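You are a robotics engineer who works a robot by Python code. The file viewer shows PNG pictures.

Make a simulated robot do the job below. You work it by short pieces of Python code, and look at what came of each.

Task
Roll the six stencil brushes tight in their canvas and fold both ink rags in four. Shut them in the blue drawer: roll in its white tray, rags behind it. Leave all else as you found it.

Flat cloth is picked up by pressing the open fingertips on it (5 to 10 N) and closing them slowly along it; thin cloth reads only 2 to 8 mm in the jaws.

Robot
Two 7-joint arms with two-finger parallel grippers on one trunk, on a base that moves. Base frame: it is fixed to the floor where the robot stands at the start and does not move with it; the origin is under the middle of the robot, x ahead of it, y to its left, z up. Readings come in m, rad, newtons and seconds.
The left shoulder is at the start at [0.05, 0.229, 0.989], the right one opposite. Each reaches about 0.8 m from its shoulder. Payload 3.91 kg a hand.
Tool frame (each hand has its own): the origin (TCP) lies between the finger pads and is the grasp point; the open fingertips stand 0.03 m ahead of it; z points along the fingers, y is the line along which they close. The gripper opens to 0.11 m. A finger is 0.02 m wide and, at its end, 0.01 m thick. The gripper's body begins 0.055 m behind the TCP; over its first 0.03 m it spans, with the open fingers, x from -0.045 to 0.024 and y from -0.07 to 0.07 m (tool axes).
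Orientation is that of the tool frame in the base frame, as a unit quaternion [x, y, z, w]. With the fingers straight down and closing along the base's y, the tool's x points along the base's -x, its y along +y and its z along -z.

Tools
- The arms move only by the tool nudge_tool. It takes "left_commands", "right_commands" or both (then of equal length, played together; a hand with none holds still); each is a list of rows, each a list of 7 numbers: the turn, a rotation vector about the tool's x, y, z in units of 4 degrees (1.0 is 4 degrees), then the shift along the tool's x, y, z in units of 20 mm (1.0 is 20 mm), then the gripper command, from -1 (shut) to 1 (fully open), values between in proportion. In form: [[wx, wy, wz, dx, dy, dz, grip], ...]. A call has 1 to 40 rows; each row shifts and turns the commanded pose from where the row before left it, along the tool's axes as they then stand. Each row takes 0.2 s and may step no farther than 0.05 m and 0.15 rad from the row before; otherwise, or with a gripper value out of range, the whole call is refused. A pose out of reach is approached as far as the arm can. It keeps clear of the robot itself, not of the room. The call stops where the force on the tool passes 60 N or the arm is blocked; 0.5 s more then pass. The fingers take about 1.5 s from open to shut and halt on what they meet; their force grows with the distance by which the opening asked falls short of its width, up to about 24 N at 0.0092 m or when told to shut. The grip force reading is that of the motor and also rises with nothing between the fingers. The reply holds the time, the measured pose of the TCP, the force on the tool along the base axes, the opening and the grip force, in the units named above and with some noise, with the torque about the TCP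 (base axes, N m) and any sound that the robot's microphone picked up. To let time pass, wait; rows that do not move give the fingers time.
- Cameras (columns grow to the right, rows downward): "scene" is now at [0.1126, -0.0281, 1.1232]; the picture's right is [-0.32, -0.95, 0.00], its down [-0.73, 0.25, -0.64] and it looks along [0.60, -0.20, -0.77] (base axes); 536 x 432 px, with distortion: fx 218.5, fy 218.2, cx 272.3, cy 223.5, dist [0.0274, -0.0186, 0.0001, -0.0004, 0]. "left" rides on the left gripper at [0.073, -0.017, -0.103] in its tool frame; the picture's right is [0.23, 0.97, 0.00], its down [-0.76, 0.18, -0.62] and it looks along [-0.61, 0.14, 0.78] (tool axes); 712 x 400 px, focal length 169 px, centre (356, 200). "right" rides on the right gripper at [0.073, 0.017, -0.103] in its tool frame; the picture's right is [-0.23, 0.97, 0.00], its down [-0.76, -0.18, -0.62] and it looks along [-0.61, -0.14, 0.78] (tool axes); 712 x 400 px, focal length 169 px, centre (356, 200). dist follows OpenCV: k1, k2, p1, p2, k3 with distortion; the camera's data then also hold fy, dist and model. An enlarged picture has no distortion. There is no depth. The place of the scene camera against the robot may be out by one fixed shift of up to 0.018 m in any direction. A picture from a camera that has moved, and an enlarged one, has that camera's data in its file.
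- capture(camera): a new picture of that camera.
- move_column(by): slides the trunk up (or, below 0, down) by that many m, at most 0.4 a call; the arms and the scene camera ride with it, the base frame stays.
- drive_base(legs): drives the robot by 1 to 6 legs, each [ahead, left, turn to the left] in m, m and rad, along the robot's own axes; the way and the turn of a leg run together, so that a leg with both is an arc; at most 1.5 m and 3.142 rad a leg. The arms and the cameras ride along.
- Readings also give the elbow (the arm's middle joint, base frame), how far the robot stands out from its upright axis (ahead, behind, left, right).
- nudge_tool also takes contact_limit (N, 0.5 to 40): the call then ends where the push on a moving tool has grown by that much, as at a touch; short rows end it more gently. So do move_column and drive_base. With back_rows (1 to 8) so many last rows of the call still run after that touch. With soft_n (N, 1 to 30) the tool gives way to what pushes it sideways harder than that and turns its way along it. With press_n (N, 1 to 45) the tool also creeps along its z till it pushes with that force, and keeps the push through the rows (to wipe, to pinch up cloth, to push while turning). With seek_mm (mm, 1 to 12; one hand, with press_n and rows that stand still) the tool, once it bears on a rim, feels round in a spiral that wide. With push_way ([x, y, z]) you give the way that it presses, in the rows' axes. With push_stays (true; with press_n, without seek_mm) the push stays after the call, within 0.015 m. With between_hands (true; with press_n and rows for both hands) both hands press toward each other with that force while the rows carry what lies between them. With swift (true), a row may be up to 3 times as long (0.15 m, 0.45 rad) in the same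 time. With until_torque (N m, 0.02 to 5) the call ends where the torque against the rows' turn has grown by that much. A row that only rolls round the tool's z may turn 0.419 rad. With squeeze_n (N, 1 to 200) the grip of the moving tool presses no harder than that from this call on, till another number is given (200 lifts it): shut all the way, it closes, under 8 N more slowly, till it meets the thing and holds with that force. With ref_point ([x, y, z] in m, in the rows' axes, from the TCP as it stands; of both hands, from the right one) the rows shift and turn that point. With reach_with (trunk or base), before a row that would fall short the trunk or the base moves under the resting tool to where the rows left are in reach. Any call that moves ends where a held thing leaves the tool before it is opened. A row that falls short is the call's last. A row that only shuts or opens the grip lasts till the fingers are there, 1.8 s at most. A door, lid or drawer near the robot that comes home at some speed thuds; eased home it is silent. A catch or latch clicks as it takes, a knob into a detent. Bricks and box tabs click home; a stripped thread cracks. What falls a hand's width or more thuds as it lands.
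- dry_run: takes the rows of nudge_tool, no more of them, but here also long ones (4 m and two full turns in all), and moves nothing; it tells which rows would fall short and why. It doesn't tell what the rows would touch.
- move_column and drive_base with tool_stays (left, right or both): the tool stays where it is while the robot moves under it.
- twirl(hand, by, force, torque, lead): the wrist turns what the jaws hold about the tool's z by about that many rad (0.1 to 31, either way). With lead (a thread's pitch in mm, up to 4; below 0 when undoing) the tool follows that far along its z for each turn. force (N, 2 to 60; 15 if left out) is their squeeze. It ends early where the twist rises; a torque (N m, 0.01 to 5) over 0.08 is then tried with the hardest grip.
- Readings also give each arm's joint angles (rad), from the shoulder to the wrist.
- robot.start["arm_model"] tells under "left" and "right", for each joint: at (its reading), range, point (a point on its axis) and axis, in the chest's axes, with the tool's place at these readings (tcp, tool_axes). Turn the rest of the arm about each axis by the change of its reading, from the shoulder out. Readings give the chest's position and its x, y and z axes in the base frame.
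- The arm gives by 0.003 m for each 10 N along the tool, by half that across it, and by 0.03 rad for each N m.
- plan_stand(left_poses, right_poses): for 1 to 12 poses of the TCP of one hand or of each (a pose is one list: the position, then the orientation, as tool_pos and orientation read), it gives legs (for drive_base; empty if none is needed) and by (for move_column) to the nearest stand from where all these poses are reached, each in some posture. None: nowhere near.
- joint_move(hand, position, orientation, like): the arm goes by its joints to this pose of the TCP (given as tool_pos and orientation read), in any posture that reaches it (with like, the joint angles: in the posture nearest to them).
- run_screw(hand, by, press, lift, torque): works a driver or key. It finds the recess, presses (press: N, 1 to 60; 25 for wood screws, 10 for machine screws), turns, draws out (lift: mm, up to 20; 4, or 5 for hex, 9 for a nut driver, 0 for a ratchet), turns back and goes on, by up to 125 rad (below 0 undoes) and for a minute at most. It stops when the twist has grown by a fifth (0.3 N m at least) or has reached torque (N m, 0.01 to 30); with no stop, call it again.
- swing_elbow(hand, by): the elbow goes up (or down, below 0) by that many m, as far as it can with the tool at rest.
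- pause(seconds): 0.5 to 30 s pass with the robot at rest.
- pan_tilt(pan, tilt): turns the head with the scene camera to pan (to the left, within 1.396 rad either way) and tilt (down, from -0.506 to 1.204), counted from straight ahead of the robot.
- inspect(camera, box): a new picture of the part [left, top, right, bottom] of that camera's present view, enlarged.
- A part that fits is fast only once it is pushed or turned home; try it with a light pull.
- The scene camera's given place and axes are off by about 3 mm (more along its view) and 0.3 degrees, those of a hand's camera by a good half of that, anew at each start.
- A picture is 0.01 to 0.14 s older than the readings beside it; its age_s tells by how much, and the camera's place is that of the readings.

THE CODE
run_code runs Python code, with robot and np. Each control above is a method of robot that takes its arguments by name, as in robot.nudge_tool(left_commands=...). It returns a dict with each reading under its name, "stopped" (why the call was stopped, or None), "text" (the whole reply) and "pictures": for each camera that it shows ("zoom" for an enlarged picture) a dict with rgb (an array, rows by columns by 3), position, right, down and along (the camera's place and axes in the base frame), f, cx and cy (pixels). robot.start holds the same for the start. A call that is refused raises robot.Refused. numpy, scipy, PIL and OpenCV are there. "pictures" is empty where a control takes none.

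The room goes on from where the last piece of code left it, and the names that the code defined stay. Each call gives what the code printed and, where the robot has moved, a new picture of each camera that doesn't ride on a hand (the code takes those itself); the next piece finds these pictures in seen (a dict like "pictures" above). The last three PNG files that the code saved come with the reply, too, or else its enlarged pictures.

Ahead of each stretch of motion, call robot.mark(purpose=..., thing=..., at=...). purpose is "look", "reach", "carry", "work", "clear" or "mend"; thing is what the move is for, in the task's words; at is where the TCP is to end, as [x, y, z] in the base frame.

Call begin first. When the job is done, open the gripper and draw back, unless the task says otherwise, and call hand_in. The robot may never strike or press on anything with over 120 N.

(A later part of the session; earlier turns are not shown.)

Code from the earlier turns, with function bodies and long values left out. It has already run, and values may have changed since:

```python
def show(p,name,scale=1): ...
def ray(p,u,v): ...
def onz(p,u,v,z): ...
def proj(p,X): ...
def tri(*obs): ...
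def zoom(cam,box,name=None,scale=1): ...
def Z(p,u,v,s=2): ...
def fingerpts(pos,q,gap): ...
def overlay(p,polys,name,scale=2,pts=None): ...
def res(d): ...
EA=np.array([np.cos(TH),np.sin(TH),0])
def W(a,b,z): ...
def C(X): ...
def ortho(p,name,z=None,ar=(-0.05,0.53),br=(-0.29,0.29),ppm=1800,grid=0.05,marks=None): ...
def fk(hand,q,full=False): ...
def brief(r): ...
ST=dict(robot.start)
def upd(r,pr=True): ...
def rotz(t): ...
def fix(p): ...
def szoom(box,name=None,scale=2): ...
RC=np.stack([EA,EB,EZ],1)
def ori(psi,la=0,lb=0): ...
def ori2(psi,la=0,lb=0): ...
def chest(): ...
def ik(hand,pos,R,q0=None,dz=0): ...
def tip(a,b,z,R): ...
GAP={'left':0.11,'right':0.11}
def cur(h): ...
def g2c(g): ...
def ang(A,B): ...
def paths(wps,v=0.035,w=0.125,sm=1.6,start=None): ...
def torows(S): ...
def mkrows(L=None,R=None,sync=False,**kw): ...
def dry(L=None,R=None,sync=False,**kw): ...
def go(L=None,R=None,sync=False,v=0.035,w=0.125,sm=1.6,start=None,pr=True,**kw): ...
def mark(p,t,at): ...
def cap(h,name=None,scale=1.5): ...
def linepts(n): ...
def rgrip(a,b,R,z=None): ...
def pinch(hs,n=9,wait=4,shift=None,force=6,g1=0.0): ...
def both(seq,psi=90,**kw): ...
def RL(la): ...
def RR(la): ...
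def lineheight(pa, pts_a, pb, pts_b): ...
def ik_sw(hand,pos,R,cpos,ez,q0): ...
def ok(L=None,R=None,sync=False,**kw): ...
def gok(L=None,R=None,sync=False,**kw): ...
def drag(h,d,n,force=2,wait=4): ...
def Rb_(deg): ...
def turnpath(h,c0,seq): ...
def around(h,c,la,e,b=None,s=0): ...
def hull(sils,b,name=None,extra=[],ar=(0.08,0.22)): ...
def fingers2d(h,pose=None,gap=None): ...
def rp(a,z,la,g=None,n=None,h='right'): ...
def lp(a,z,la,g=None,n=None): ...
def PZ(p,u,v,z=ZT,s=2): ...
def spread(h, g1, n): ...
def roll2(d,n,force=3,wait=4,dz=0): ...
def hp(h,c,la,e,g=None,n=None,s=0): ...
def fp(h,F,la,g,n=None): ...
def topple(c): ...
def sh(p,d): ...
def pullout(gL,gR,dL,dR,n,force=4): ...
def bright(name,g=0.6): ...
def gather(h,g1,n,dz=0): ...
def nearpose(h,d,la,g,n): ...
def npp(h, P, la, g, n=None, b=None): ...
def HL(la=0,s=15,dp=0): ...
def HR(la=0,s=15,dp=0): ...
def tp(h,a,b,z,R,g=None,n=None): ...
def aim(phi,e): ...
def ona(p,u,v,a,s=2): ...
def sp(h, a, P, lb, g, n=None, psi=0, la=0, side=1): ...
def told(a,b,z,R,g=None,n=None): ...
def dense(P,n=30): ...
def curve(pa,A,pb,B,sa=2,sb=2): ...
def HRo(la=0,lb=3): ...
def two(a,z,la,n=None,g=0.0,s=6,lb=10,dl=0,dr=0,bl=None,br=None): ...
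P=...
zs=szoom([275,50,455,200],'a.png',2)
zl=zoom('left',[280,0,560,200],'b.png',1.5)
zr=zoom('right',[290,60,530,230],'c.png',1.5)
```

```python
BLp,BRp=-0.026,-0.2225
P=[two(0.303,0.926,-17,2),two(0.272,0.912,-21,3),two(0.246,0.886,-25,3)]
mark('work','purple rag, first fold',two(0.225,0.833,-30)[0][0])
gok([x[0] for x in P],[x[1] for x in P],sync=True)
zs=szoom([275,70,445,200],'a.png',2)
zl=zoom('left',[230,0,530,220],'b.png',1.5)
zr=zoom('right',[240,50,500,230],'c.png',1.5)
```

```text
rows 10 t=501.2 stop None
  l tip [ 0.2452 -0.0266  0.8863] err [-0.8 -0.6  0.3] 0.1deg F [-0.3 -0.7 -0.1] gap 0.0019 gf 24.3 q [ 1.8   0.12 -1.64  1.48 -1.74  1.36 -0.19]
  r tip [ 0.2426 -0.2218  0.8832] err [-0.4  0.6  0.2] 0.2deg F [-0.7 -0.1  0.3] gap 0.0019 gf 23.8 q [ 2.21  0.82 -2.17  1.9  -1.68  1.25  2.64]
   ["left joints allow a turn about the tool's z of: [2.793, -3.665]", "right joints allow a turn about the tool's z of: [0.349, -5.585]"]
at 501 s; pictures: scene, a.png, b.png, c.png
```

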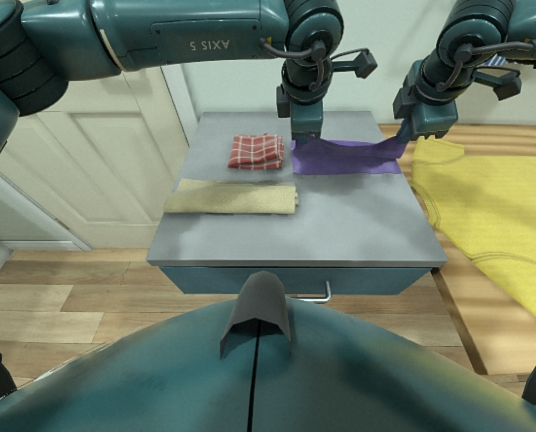

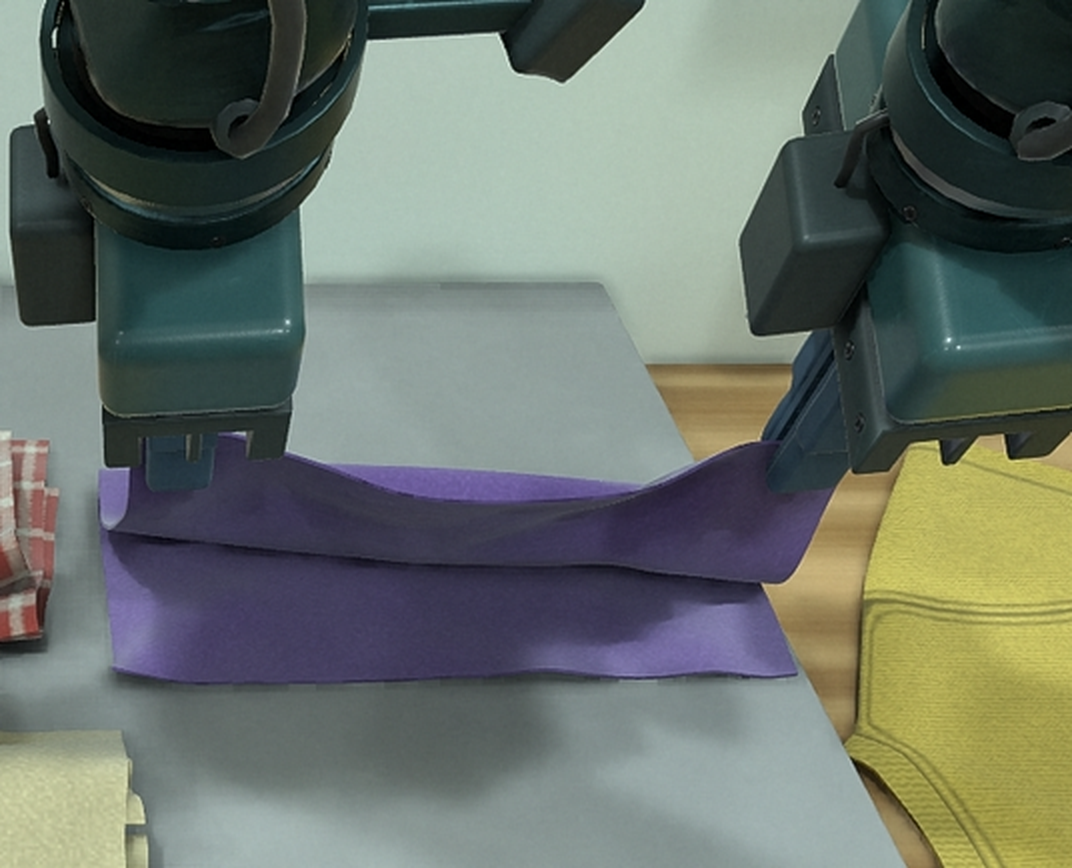

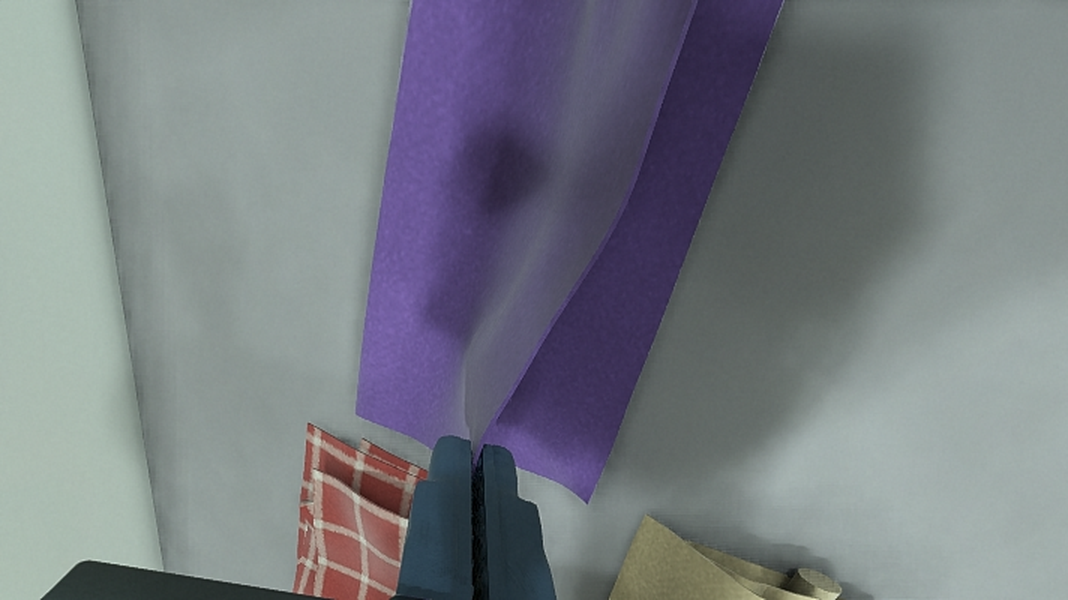

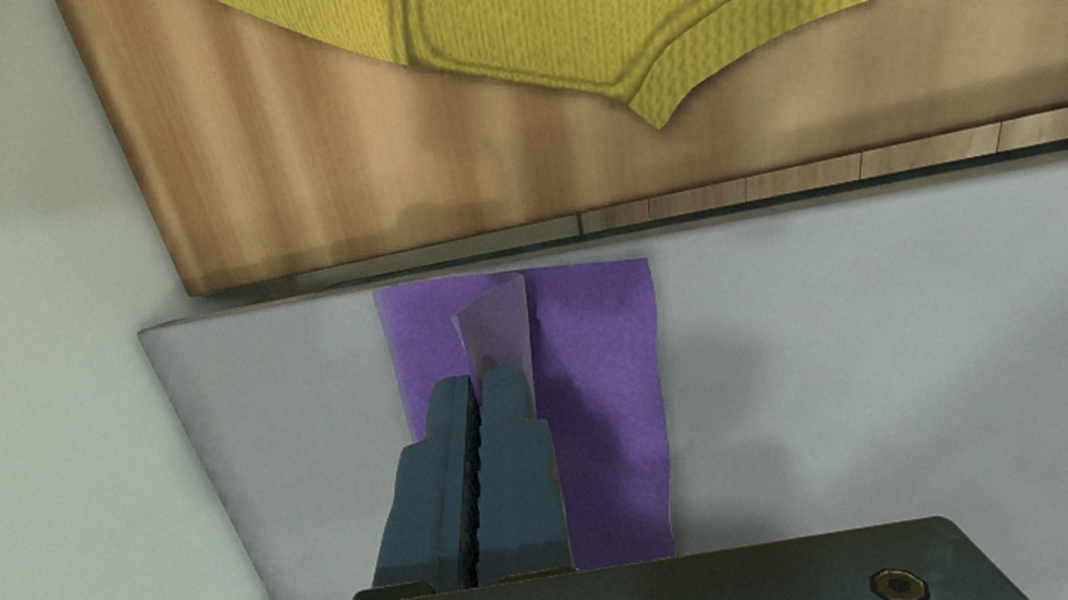

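```python
print('BL',C(tri(Z(zs,113,668,2),Z(zl,589,503,1.5))[0]),'BR',PZ(zs,797,674,0.824),PZ(zr,648,258,0.8215,1.5))
print('hem mid',PZ(zs,330,680,0.824),PZ(zl,700,220,0.8245,1.5),PZ(zr,670,500,0.8215,1.5))
print('fold L',C(tri(Z(zs,99,470,2),Z(zl,357,413,1.5))[0]),PZ(zl,357,413,0.83,1.5),PZ(zl,400,80,0.83,1.5),'R',PZ(zr,373,292,0.827,1.5),PZ(zr,410,440,0.827,1.5))
print('bend',PZ(zs,110,531,0.828),PZ(zs,785,582,0.828),C(tri(Z(zs,788,580,2),Z(zr,522,274,1.5))[0]))
```

```text
BL [ 0.2073 -0.0074  0.8303] BR [ 0.2129 -0.2439  0.824 ] [ 0.2125 -0.2428  0.8215]
hem mid [ 0.2095 -0.0819  0.824 ] [ 0.2085 -0.1105  0.8245] [ 0.2121 -0.157   0.8215]
fold L [ 0.3269 -0.008   0.8287] [ 0.3256 -0.0091  0.83  ] [ 0.3213 -0.1295  0.83  ] R [ 0.3153 -0.2482  0.827 ] [ 0.32   -0.1857  0.827 ]
bend [ 0.2889 -0.01    0.828 ] [ 0.2586 -0.2536  0.828 ] [ 0.2475 -0.2467  0.8371]
at 501 s; pictures: none, as the robot has not moved
```

```python
P=[two(0.236,0.860,-28,3,dr=-0.006),two(0.229,0.836,-30,4,dr=-0.010)]
gok([x[0] for x in P],[x[1] for x in P],sync=True)
zs=szoom([275,90,435,200],'a.png',2)
zl=zoom('left',[200,0,520,230],'b.png',1.5)
zr=zoom('right',[200,40,480,230],'c.png',1.5)
```

```text
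rows 9 t=503.7 stop None
  l tip [ 0.2292 -0.0254  0.837 ] err [0.2 0.6 1. ] 0.1deg F [ 0.  -0.5  2.5] gap 0.0019 gf 24.2 q [ 1.77  0.13 -1.75  1.64 -1.92  1.28  0.  ]
  r tip [ 0.216  -0.2233  0.8324] err [-0.  -0.9 -0.6] 0.1deg F [-0.7 -0.2  0.5] gap 0.0019 gf 24.2 q [ 2.    0.96 -2.05  2.1  -1.99  1.29  2.83]
   ["left joints allow a turn about the tool's z of: [2.967, -3.665]", "right joints allow a turn about the tool's z of: [0.175, -5.934]"]
at 504 s; pictures: scene, a.png, b.png, c.png
```

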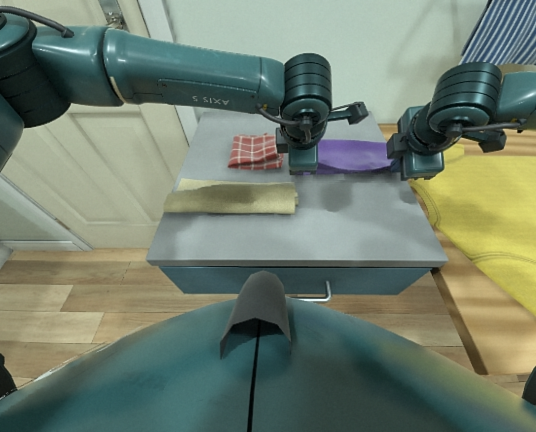

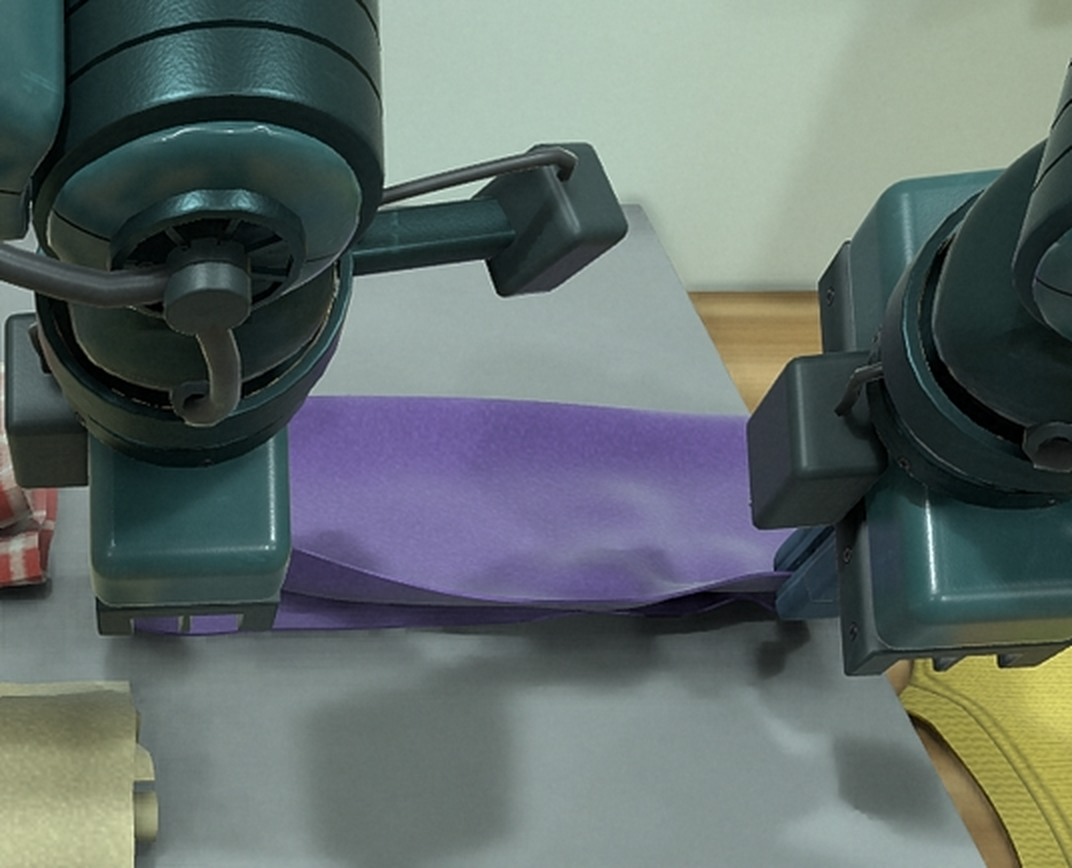

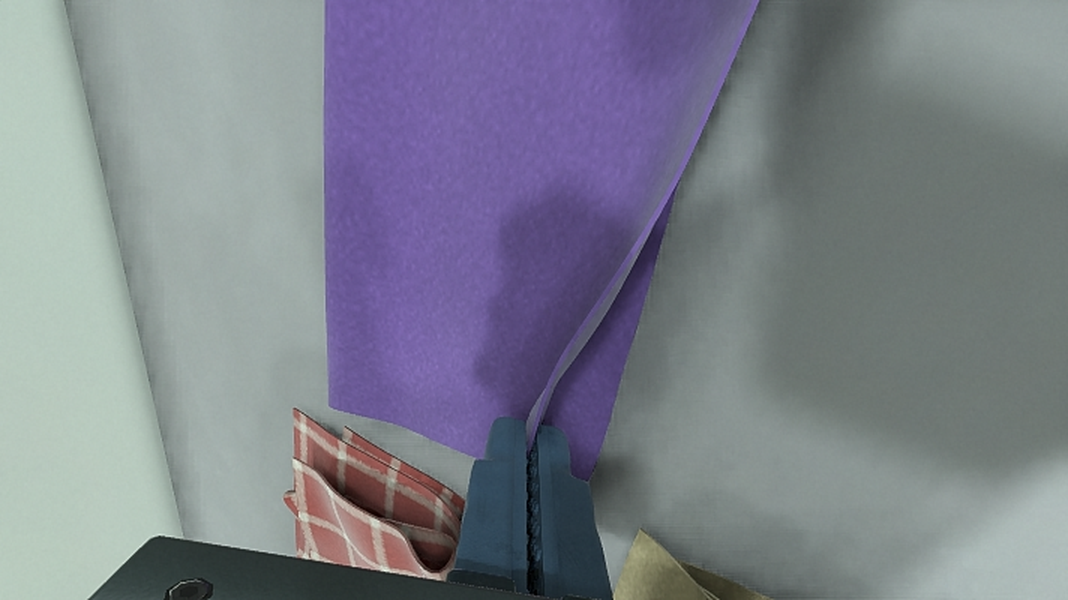

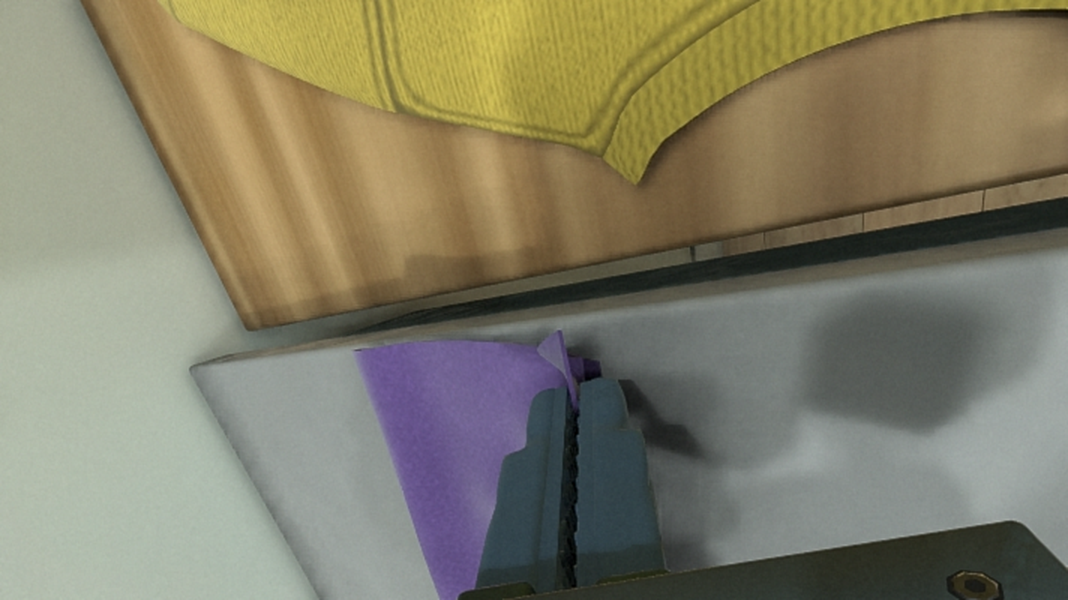

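```python
def opened(h,g,d=(0,0,0),R=None):
    p,Rm=cur(h);y=Rm[:,1]*np.sign(Rm[:,1]@EA)
    t=p+0.03*Rm[:,2]+y*g/2+RC@np.array(d,float);R=Rm if R is None else R
    return t-0.03*R[:,2],R,g
Lp=[opened('left',0.018,(0,0,0.001))+(4,),opened('left',0.02,(-0.018,0,0.004))+(3,),opened('left',0.02,(-0.036,-0.002,0.012),HL(-26,6))+(2,),opened('left',0.02,(-0.04,0,0.06),HL(-18,10))+(3,)]
Rp=[opened('right',0.018,(0,0,0.001))+(4,),opened('right',0.02,(-0.018,0,0.004))+(3,),opened('right',0.02,(-0.036,0,0.012),HRo(-26,8))+(2,),opened('right',0.02,(-0.035,0,0.06),ori2(-75,-18,3))+(3,)]
mark('clear','purple rag',Rp[-1][0])
gok(Lp,Rp,sync=True)
zs=szoom([275,90,435,200],'a.png',2)
zl=zoom('left',[150,0,510,230],'b.png',1.5)
zr=zoom('right',[170,40,470,230],'c.png',1.5)
```

```text
rows 14 t=506.8 stop None
  l tip [ 0.1976 -0.0266  0.9013] err [-0.2 -1.3 -0.7] 0.2deg F [ 0.3 -0.4 -0.2] gap 0.0208 gf 0.0 q [ 1.82  0.18 -1.57  1.6  -1.6   1.39 -0.16]
  r tip [ 0.1893 -0.2223  0.8979] err [-0.3  1.1  0.5] 0.2deg F [-0.9 -0.4  0.1] gap 0.0208 gf 0.0 q [ 2.11  1.01 -1.92  2.   -1.56  1.43  2.28]
   ["left joints allow a turn about the tool's z of: [2.793, -3.142]", "right joints allow a turn about the tool's z of: [0.698, -5.236]"]
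at 507 s; pictures: scene, a.png, b.png, c.png
```

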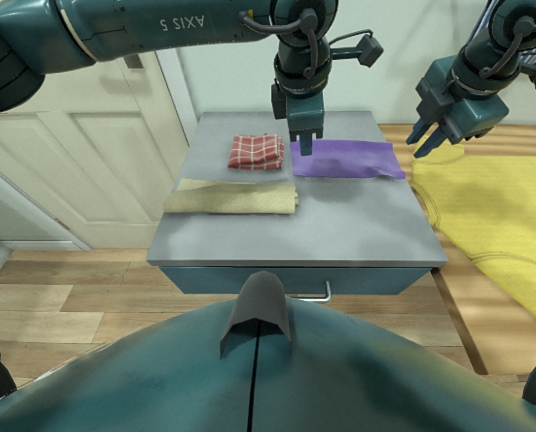

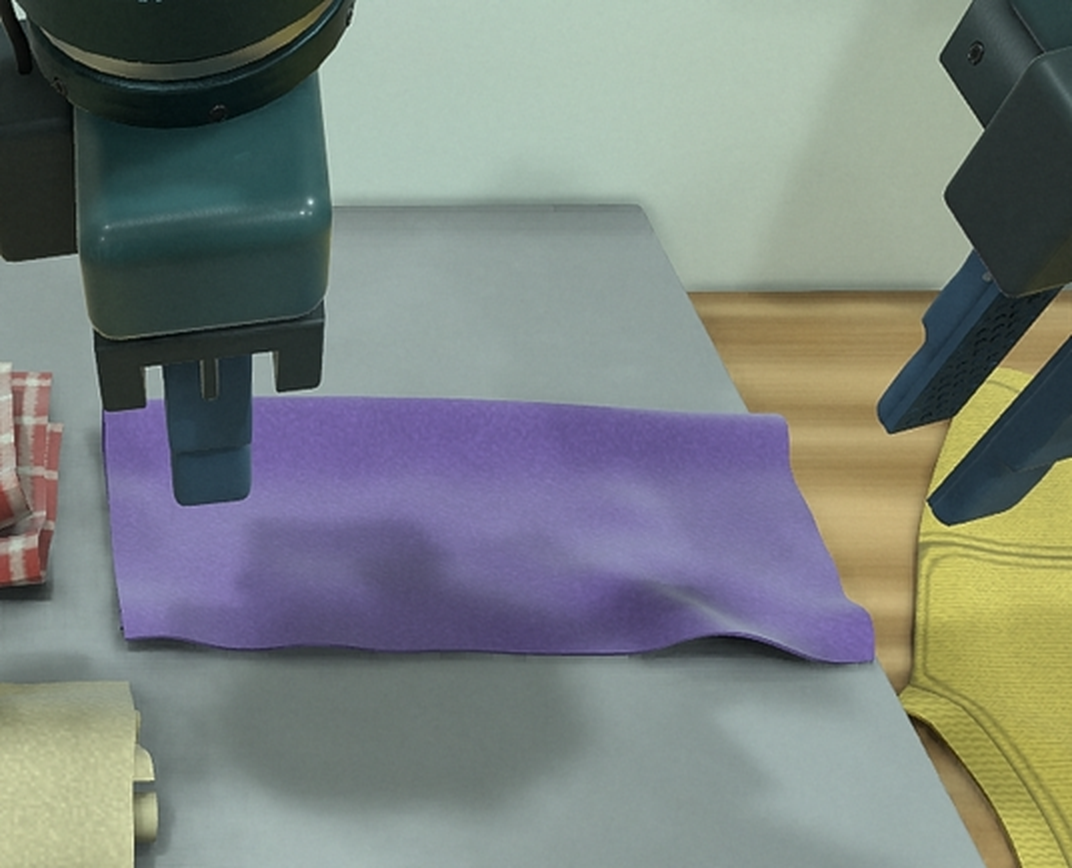

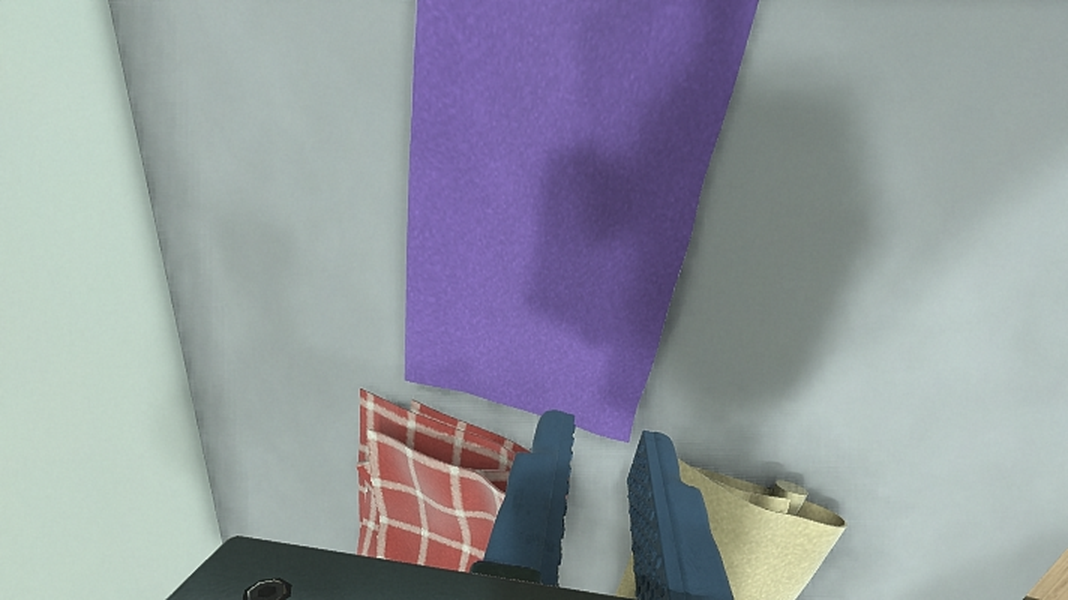

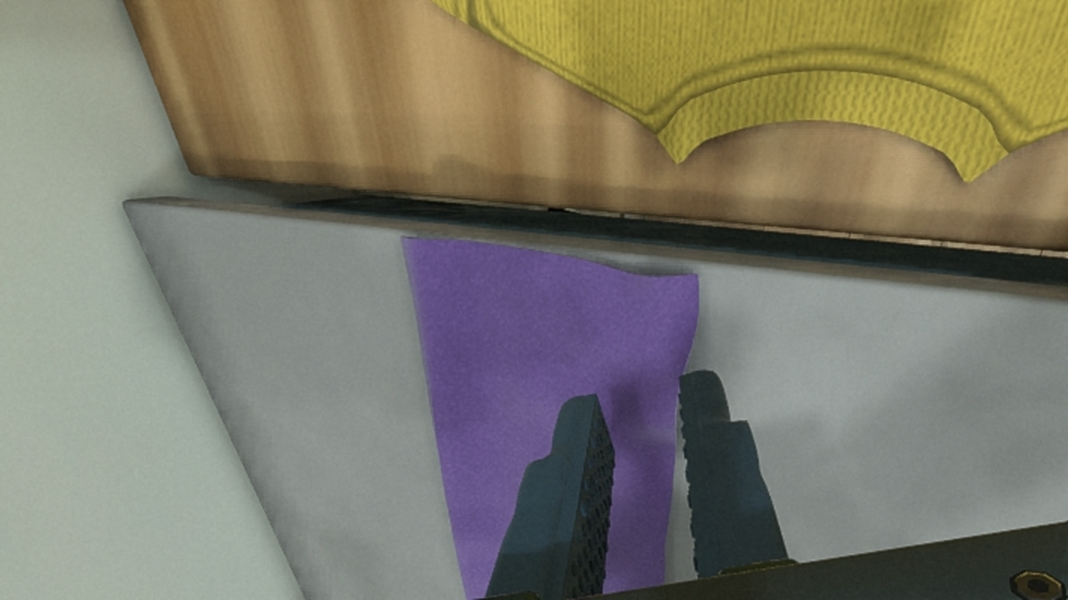

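```python
print('FL',C(tri(Z(zs,125,638,2),Z(zl,629,442,1.5))[0]),'RL',PZ(zl,405,380,0.829,1.5))
print('FR',C(tri(Z(zs,874,660,2),Z(zr,697,275,1.5))[0]),'RR',C(tri(Z(zs,785,418,2),Z(zr,402,237,1.5))[0]))
print('front',PZ(zs,450,650,0.825),PZ(zs,630,654,0.825),'bump',ona(zs,725,635,0.2))
print('edge',PZ(zr,400,228,0.8195,1.5),PZ(zr,750,266,0.8195,1.5))
z2=szoom([365,150,415,190],'a.png',2)
ortho(seen['scene'],'b.png',ar=(0,0.4),br=(-0.3,0.26))
print([l for l in robot.dry_run(left_commands=[[0,0,0,0,0,0,g2c(GAP['left'])]])['text'].split('\n')])
print({k:v for k,v in ST.items() if 'stands' in k or 'trunk' in k or 'robot x' in k or 'elbow' in k})
```

```text
FL [ 0.1993 -0.0086  0.8279] RL [ 0.3267 -0.006   0.829 ]
FR [ 0.1946 -0.2452  0.8243] RR [ 0.3124 -0.2504  0.8347]
front [ 0.1979 -0.1114  0.825 ] [ 0.1961 -0.1682  0.825 ] bump [ 0.2    -0.1978  0.8295]
edge [ 0.3269 -0.2501  0.8195] [ 0.1767 -0.2488  0.8195]
['every row is in reach']
{'left_elbow': [0.624, 0.0969, 1.0911], 'right_elbow': [0.1998, -0.5309, 1.1019], 'trunk travel left (down, up)': [-0.235, 0.268], 'robot x, y, heading': [0.1971, -0.0071, -0.407], 'stands out': [0.51, 0.3, 0.31, 0.55]}
at 507 s; pictures: scene, a.png, b.png
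```

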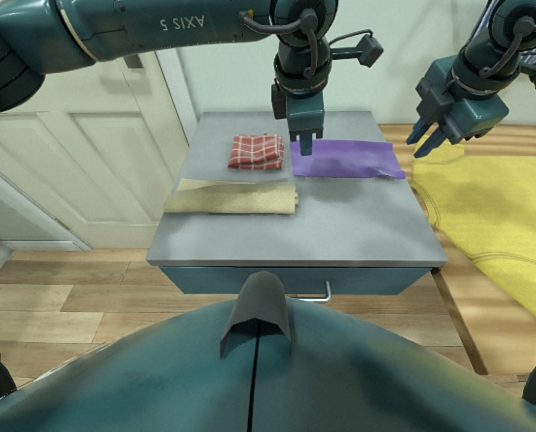

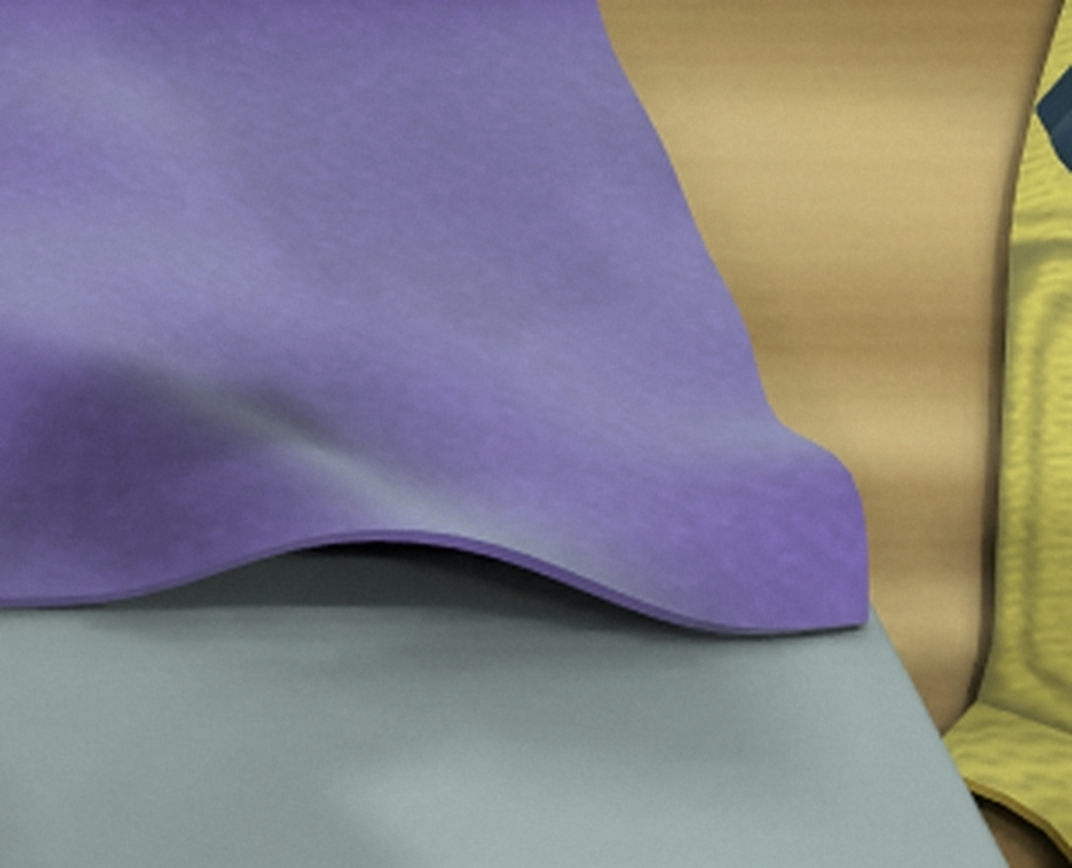

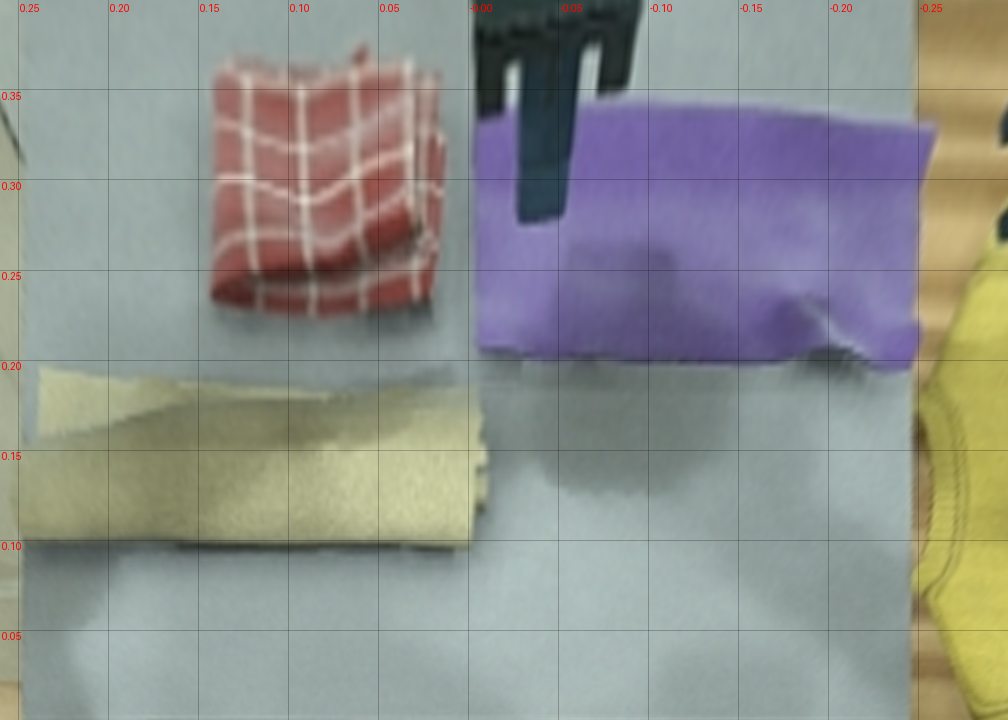

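```python
A2=0.258
Rp=[sp('right',0.235,(-0.222,0.875),-12,0.03,None,psi=-30,la=-8,side=-1),sp('right',A2,(-0.208,0.834),-22,0.03,4,side=-1)]
Lp=[told(0.25,0.04,0.915,ori2(-40,-8,5),0.03),told(0.285,0.075,0.895,ori2(0,-3,0),0.03)]
mark('reach','purple rag, slide its end over the edge',Rp[-1][0])
gok(Lp,Rp)
zl=cap('left','a.png',1.5)
zl2=zoom('left',[300,50,460,170],'b.png',2)
zr=zoom('right',[230,40,510,230],'c.png',1.5)
```

```text
rows 15 t=510.3 stop None
  l tip [0.2853 0.0756 0.8947] err [ 0.2  0.4 -0.3] 0.4deg F [ 0.5 -0.3  0.1] gap 0.0281 gf 0.0 q [ 1.79  0.14 -1.63  1.03 -1.41  1.63  0.89]
  r tip [ 0.2561 -0.1944  0.8359] err [ 1.  -0.2 -0.1] 0.4deg F [-0.7 -0.3  0.3] gap 0.0302 gf 0.2 q [ 1.76  0.85 -1.78  1.39 -1.1   1.34  0.48]
   ["left joints allow a turn about the tool's z of: [3.84, -2.094]", "right joints allow a turn about the tool's z of: [2.618, -3.491]"]
at 510 s; pictures: scene, a.png, b.png, c.png
```

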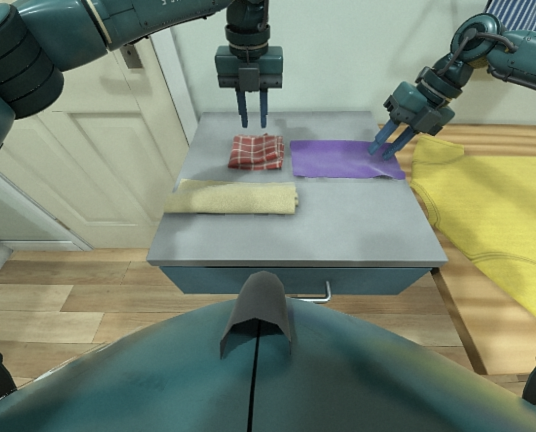

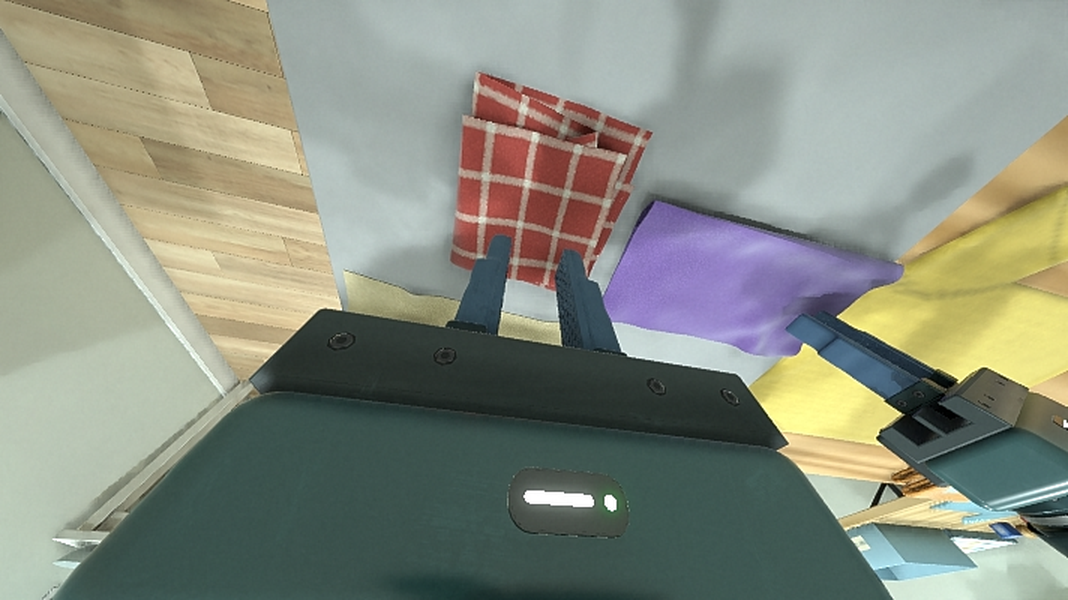

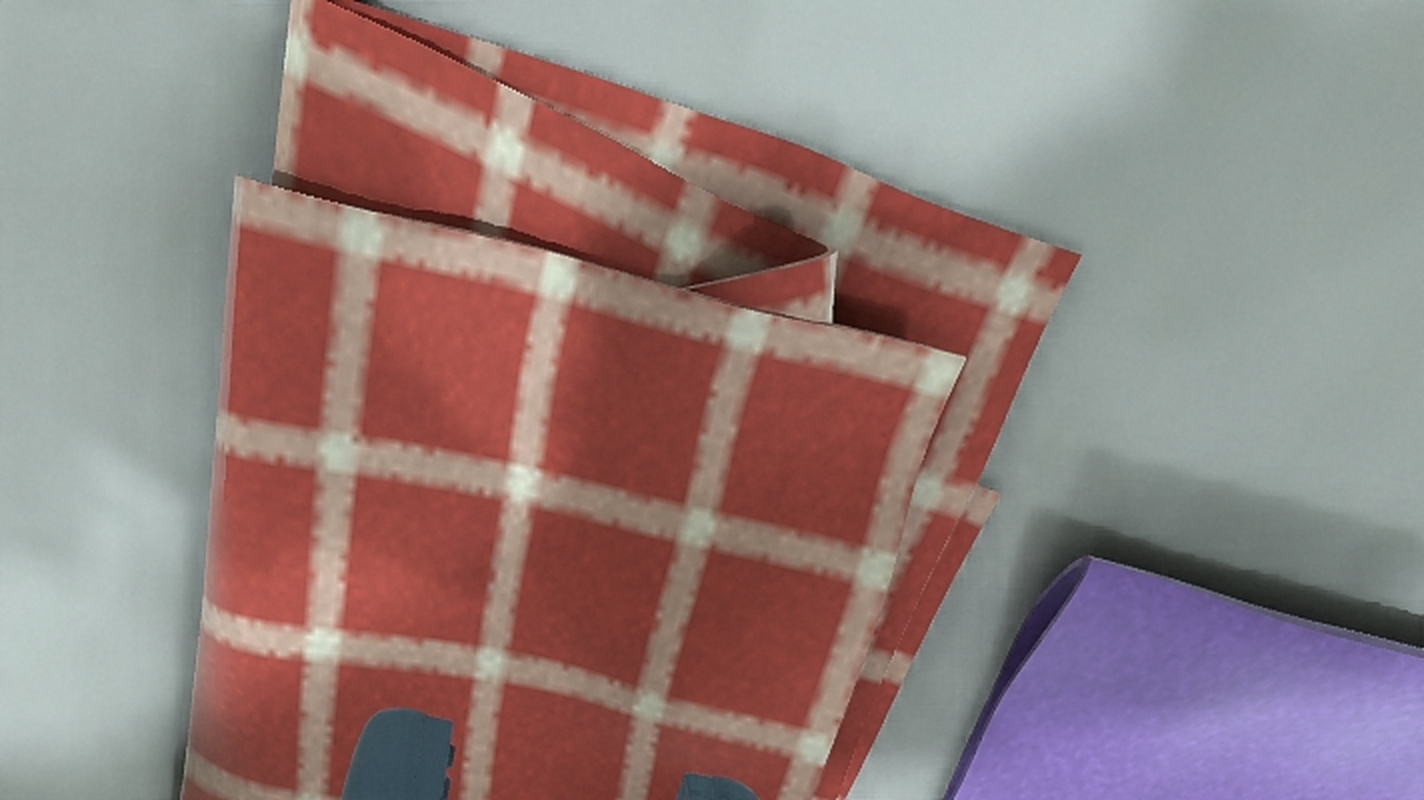

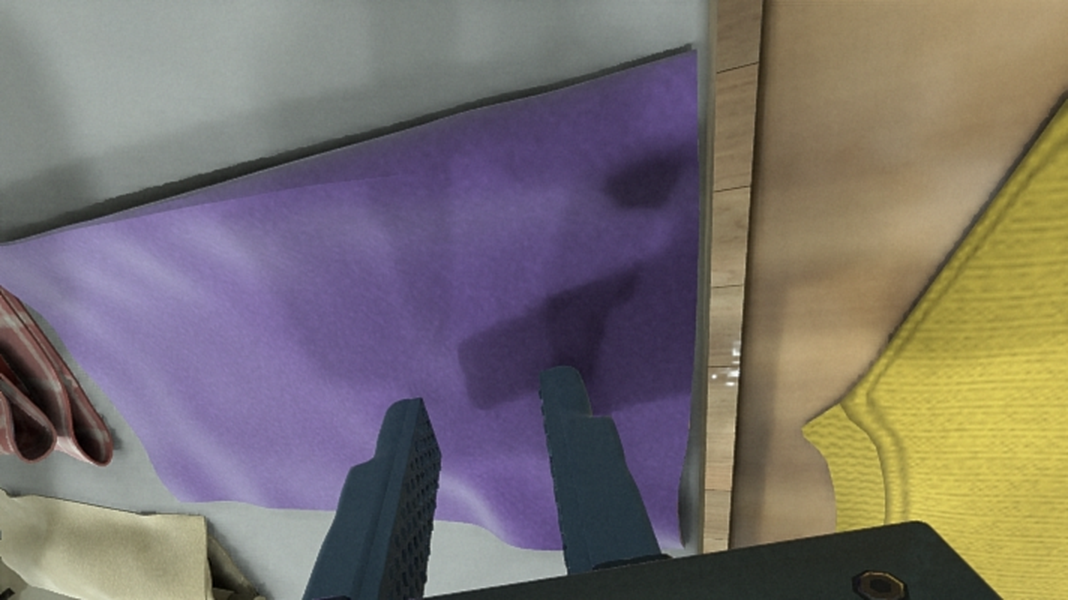

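```python
mark('work','purple rag, slide its end over the edge',cur('right')[0]+RC@np.array([0,-0.022,-0.004]))
drag('right',[0,-0.023,0],5,2,7)
zs=szoom([275,100,445,200],'a.png',2)
zr=zoom('right',[230,40,510,230],'c.png',1.5)
```

```text
None tip [ 0.2557 -0.2178  0.8294] F [-0.8  0.3  2.6]
at 513 s; pictures: scene, a.png, c.png
```

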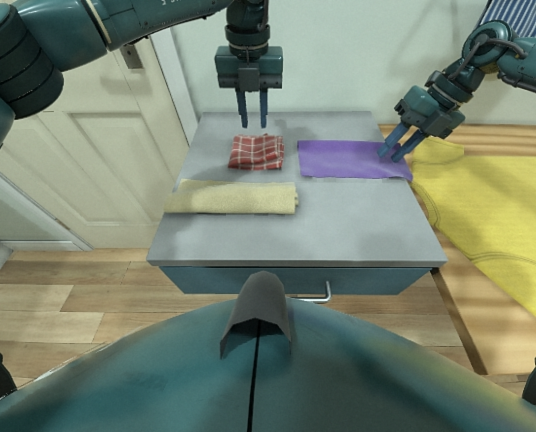

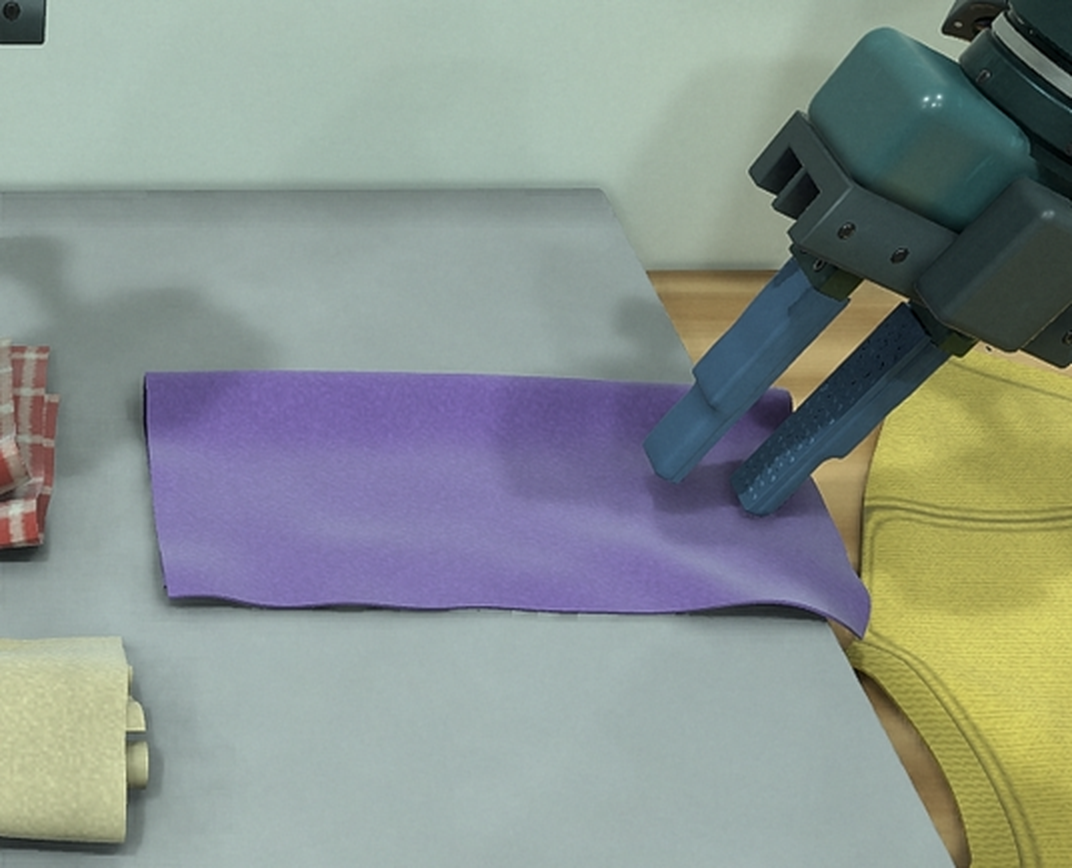

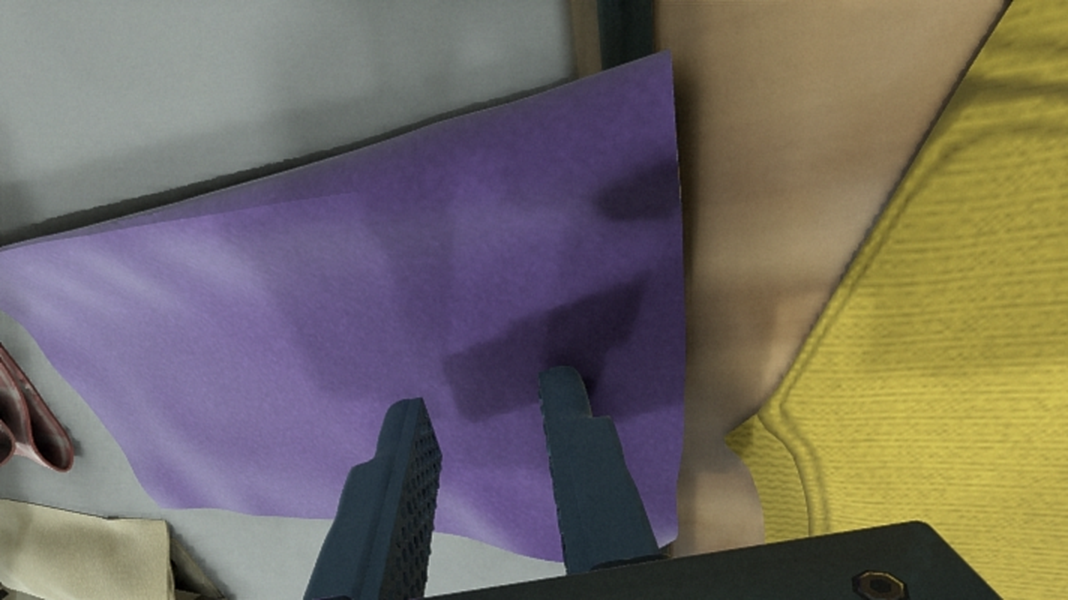

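```python
def spr(P,lb,g,n=None,a=None,la=0): return sp('right',A2 if a is None else a,P,lb,g,n,la=la,side=-1)
Rp=[spr((-0.236,0.845),-26,0.036,2),spr((-0.278,0.842),-42,0.05),spr((-0.283,0.806),-48,0.05,3)]
Lp=[told(0.285,0.15,0.90,ori2(0,-3,12),0.03)]
mark('reach','purple rag, overhanging end',spr((-0.257,0.804),-48,0.05)[0])
gok(Lp,Rp)
zs=szoom([365,120,445,190],'a.png',2)
zr=zoom('right',[250,50,470,220],'c.png',2)
```

```text
rows 9 t=515.1 stop None
  l tip [0.2859 0.1499 0.8994] err [ 0.9 -0.1 -0.6] 0.1deg F [ 0.3 -0.6  0.1] gap 0.0281 gf 0.1 q [ 1.74  0.46 -1.54  1.23 -1.35  1.54  0.78]
  r tip [ 0.2547 -0.2663  0.82  ] err [-0.3 -0.1 -1.2] 0.2deg F [-0.8 -0.2  0.2] gap 0.0493 gf 0.0 q [ 1.49  0.99 -1.61  1.08 -0.71  1.43 -0.02]
   ["left joints allow a turn about the tool's z of: [3.665, -2.269]", "right joints allow a turn about the tool's z of: [3.316, -2.967]"]
at 515 s; pictures: scene, a.png, c.png
```

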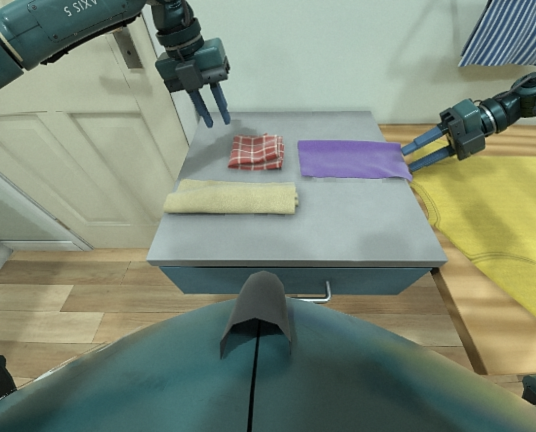

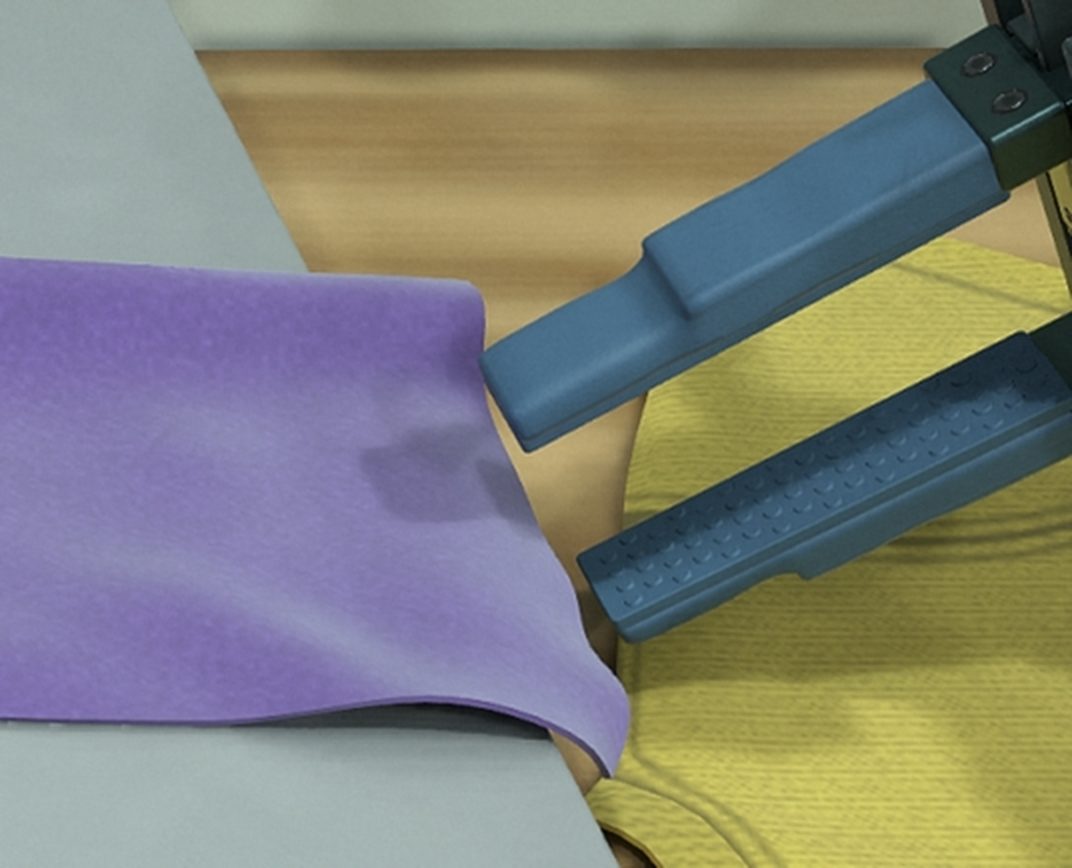

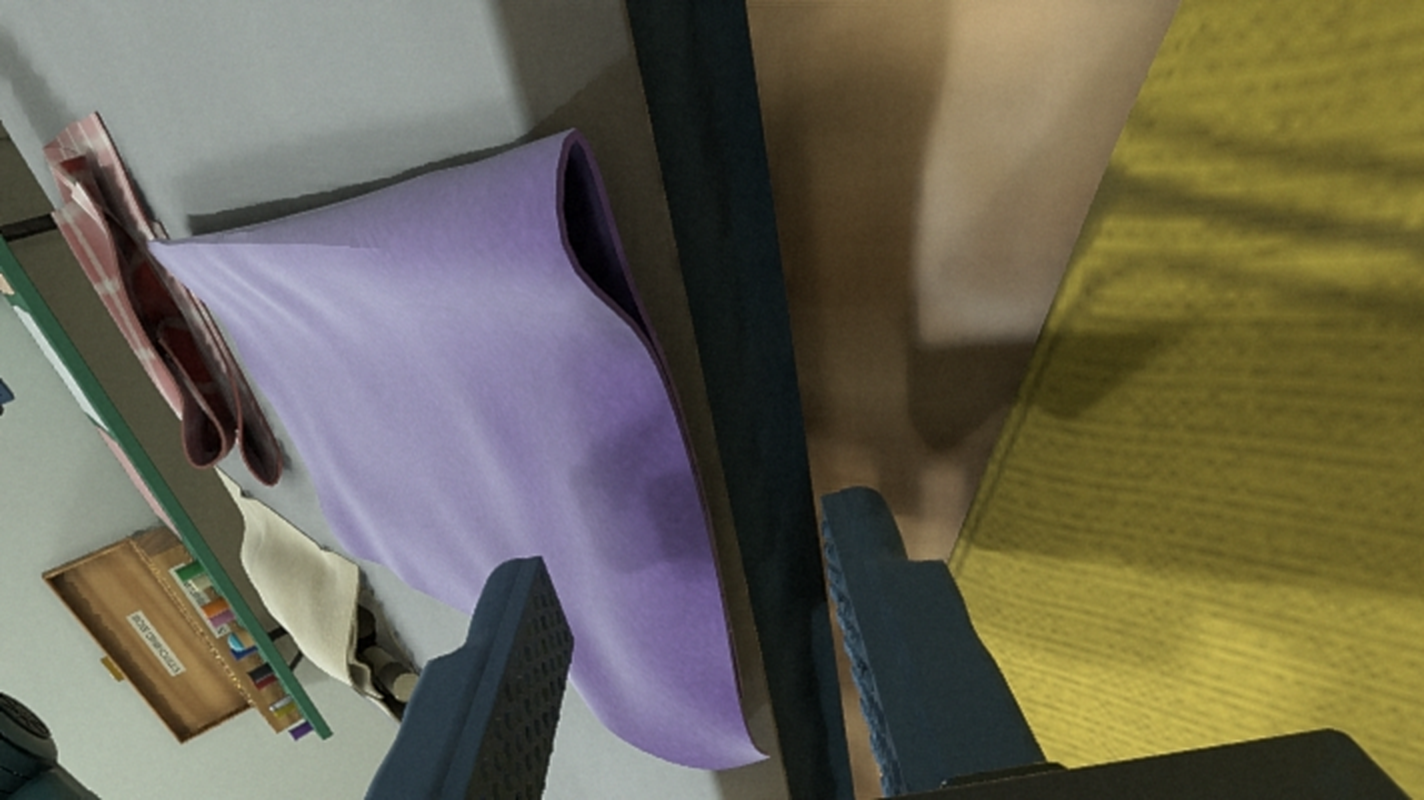

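```python
gok(None,[spr((-0.268,0.803),-48,0.05,2),spr((-0.2565,0.804),-48,0.05,3),spr((-0.2555,0.820),-48,0.045,3),spr((-0.2545,0.836),-48,0.035,3)],sm=1.0)
zs=szoom([365,120,445,190],'a.png',2)
zr=zoom('right',[250,50,470,220],'c.png',2)
```

```text
rows 12 t=517.8 stop None
  r tip [ 0.2557 -0.2427  0.8456] err [0.7 0.  0. ] 0.1deg F [-1.  -0.2 -0.1] gap 0.0363 gf 0.0 q [ 1.54  0.99 -1.59  1.15 -0.73  1.41  0.07]
   ["right joints allow a turn about the tool's z of: [3.142, -3.142]"]
at 518 s; pictures: scene, a.png, c.png
```

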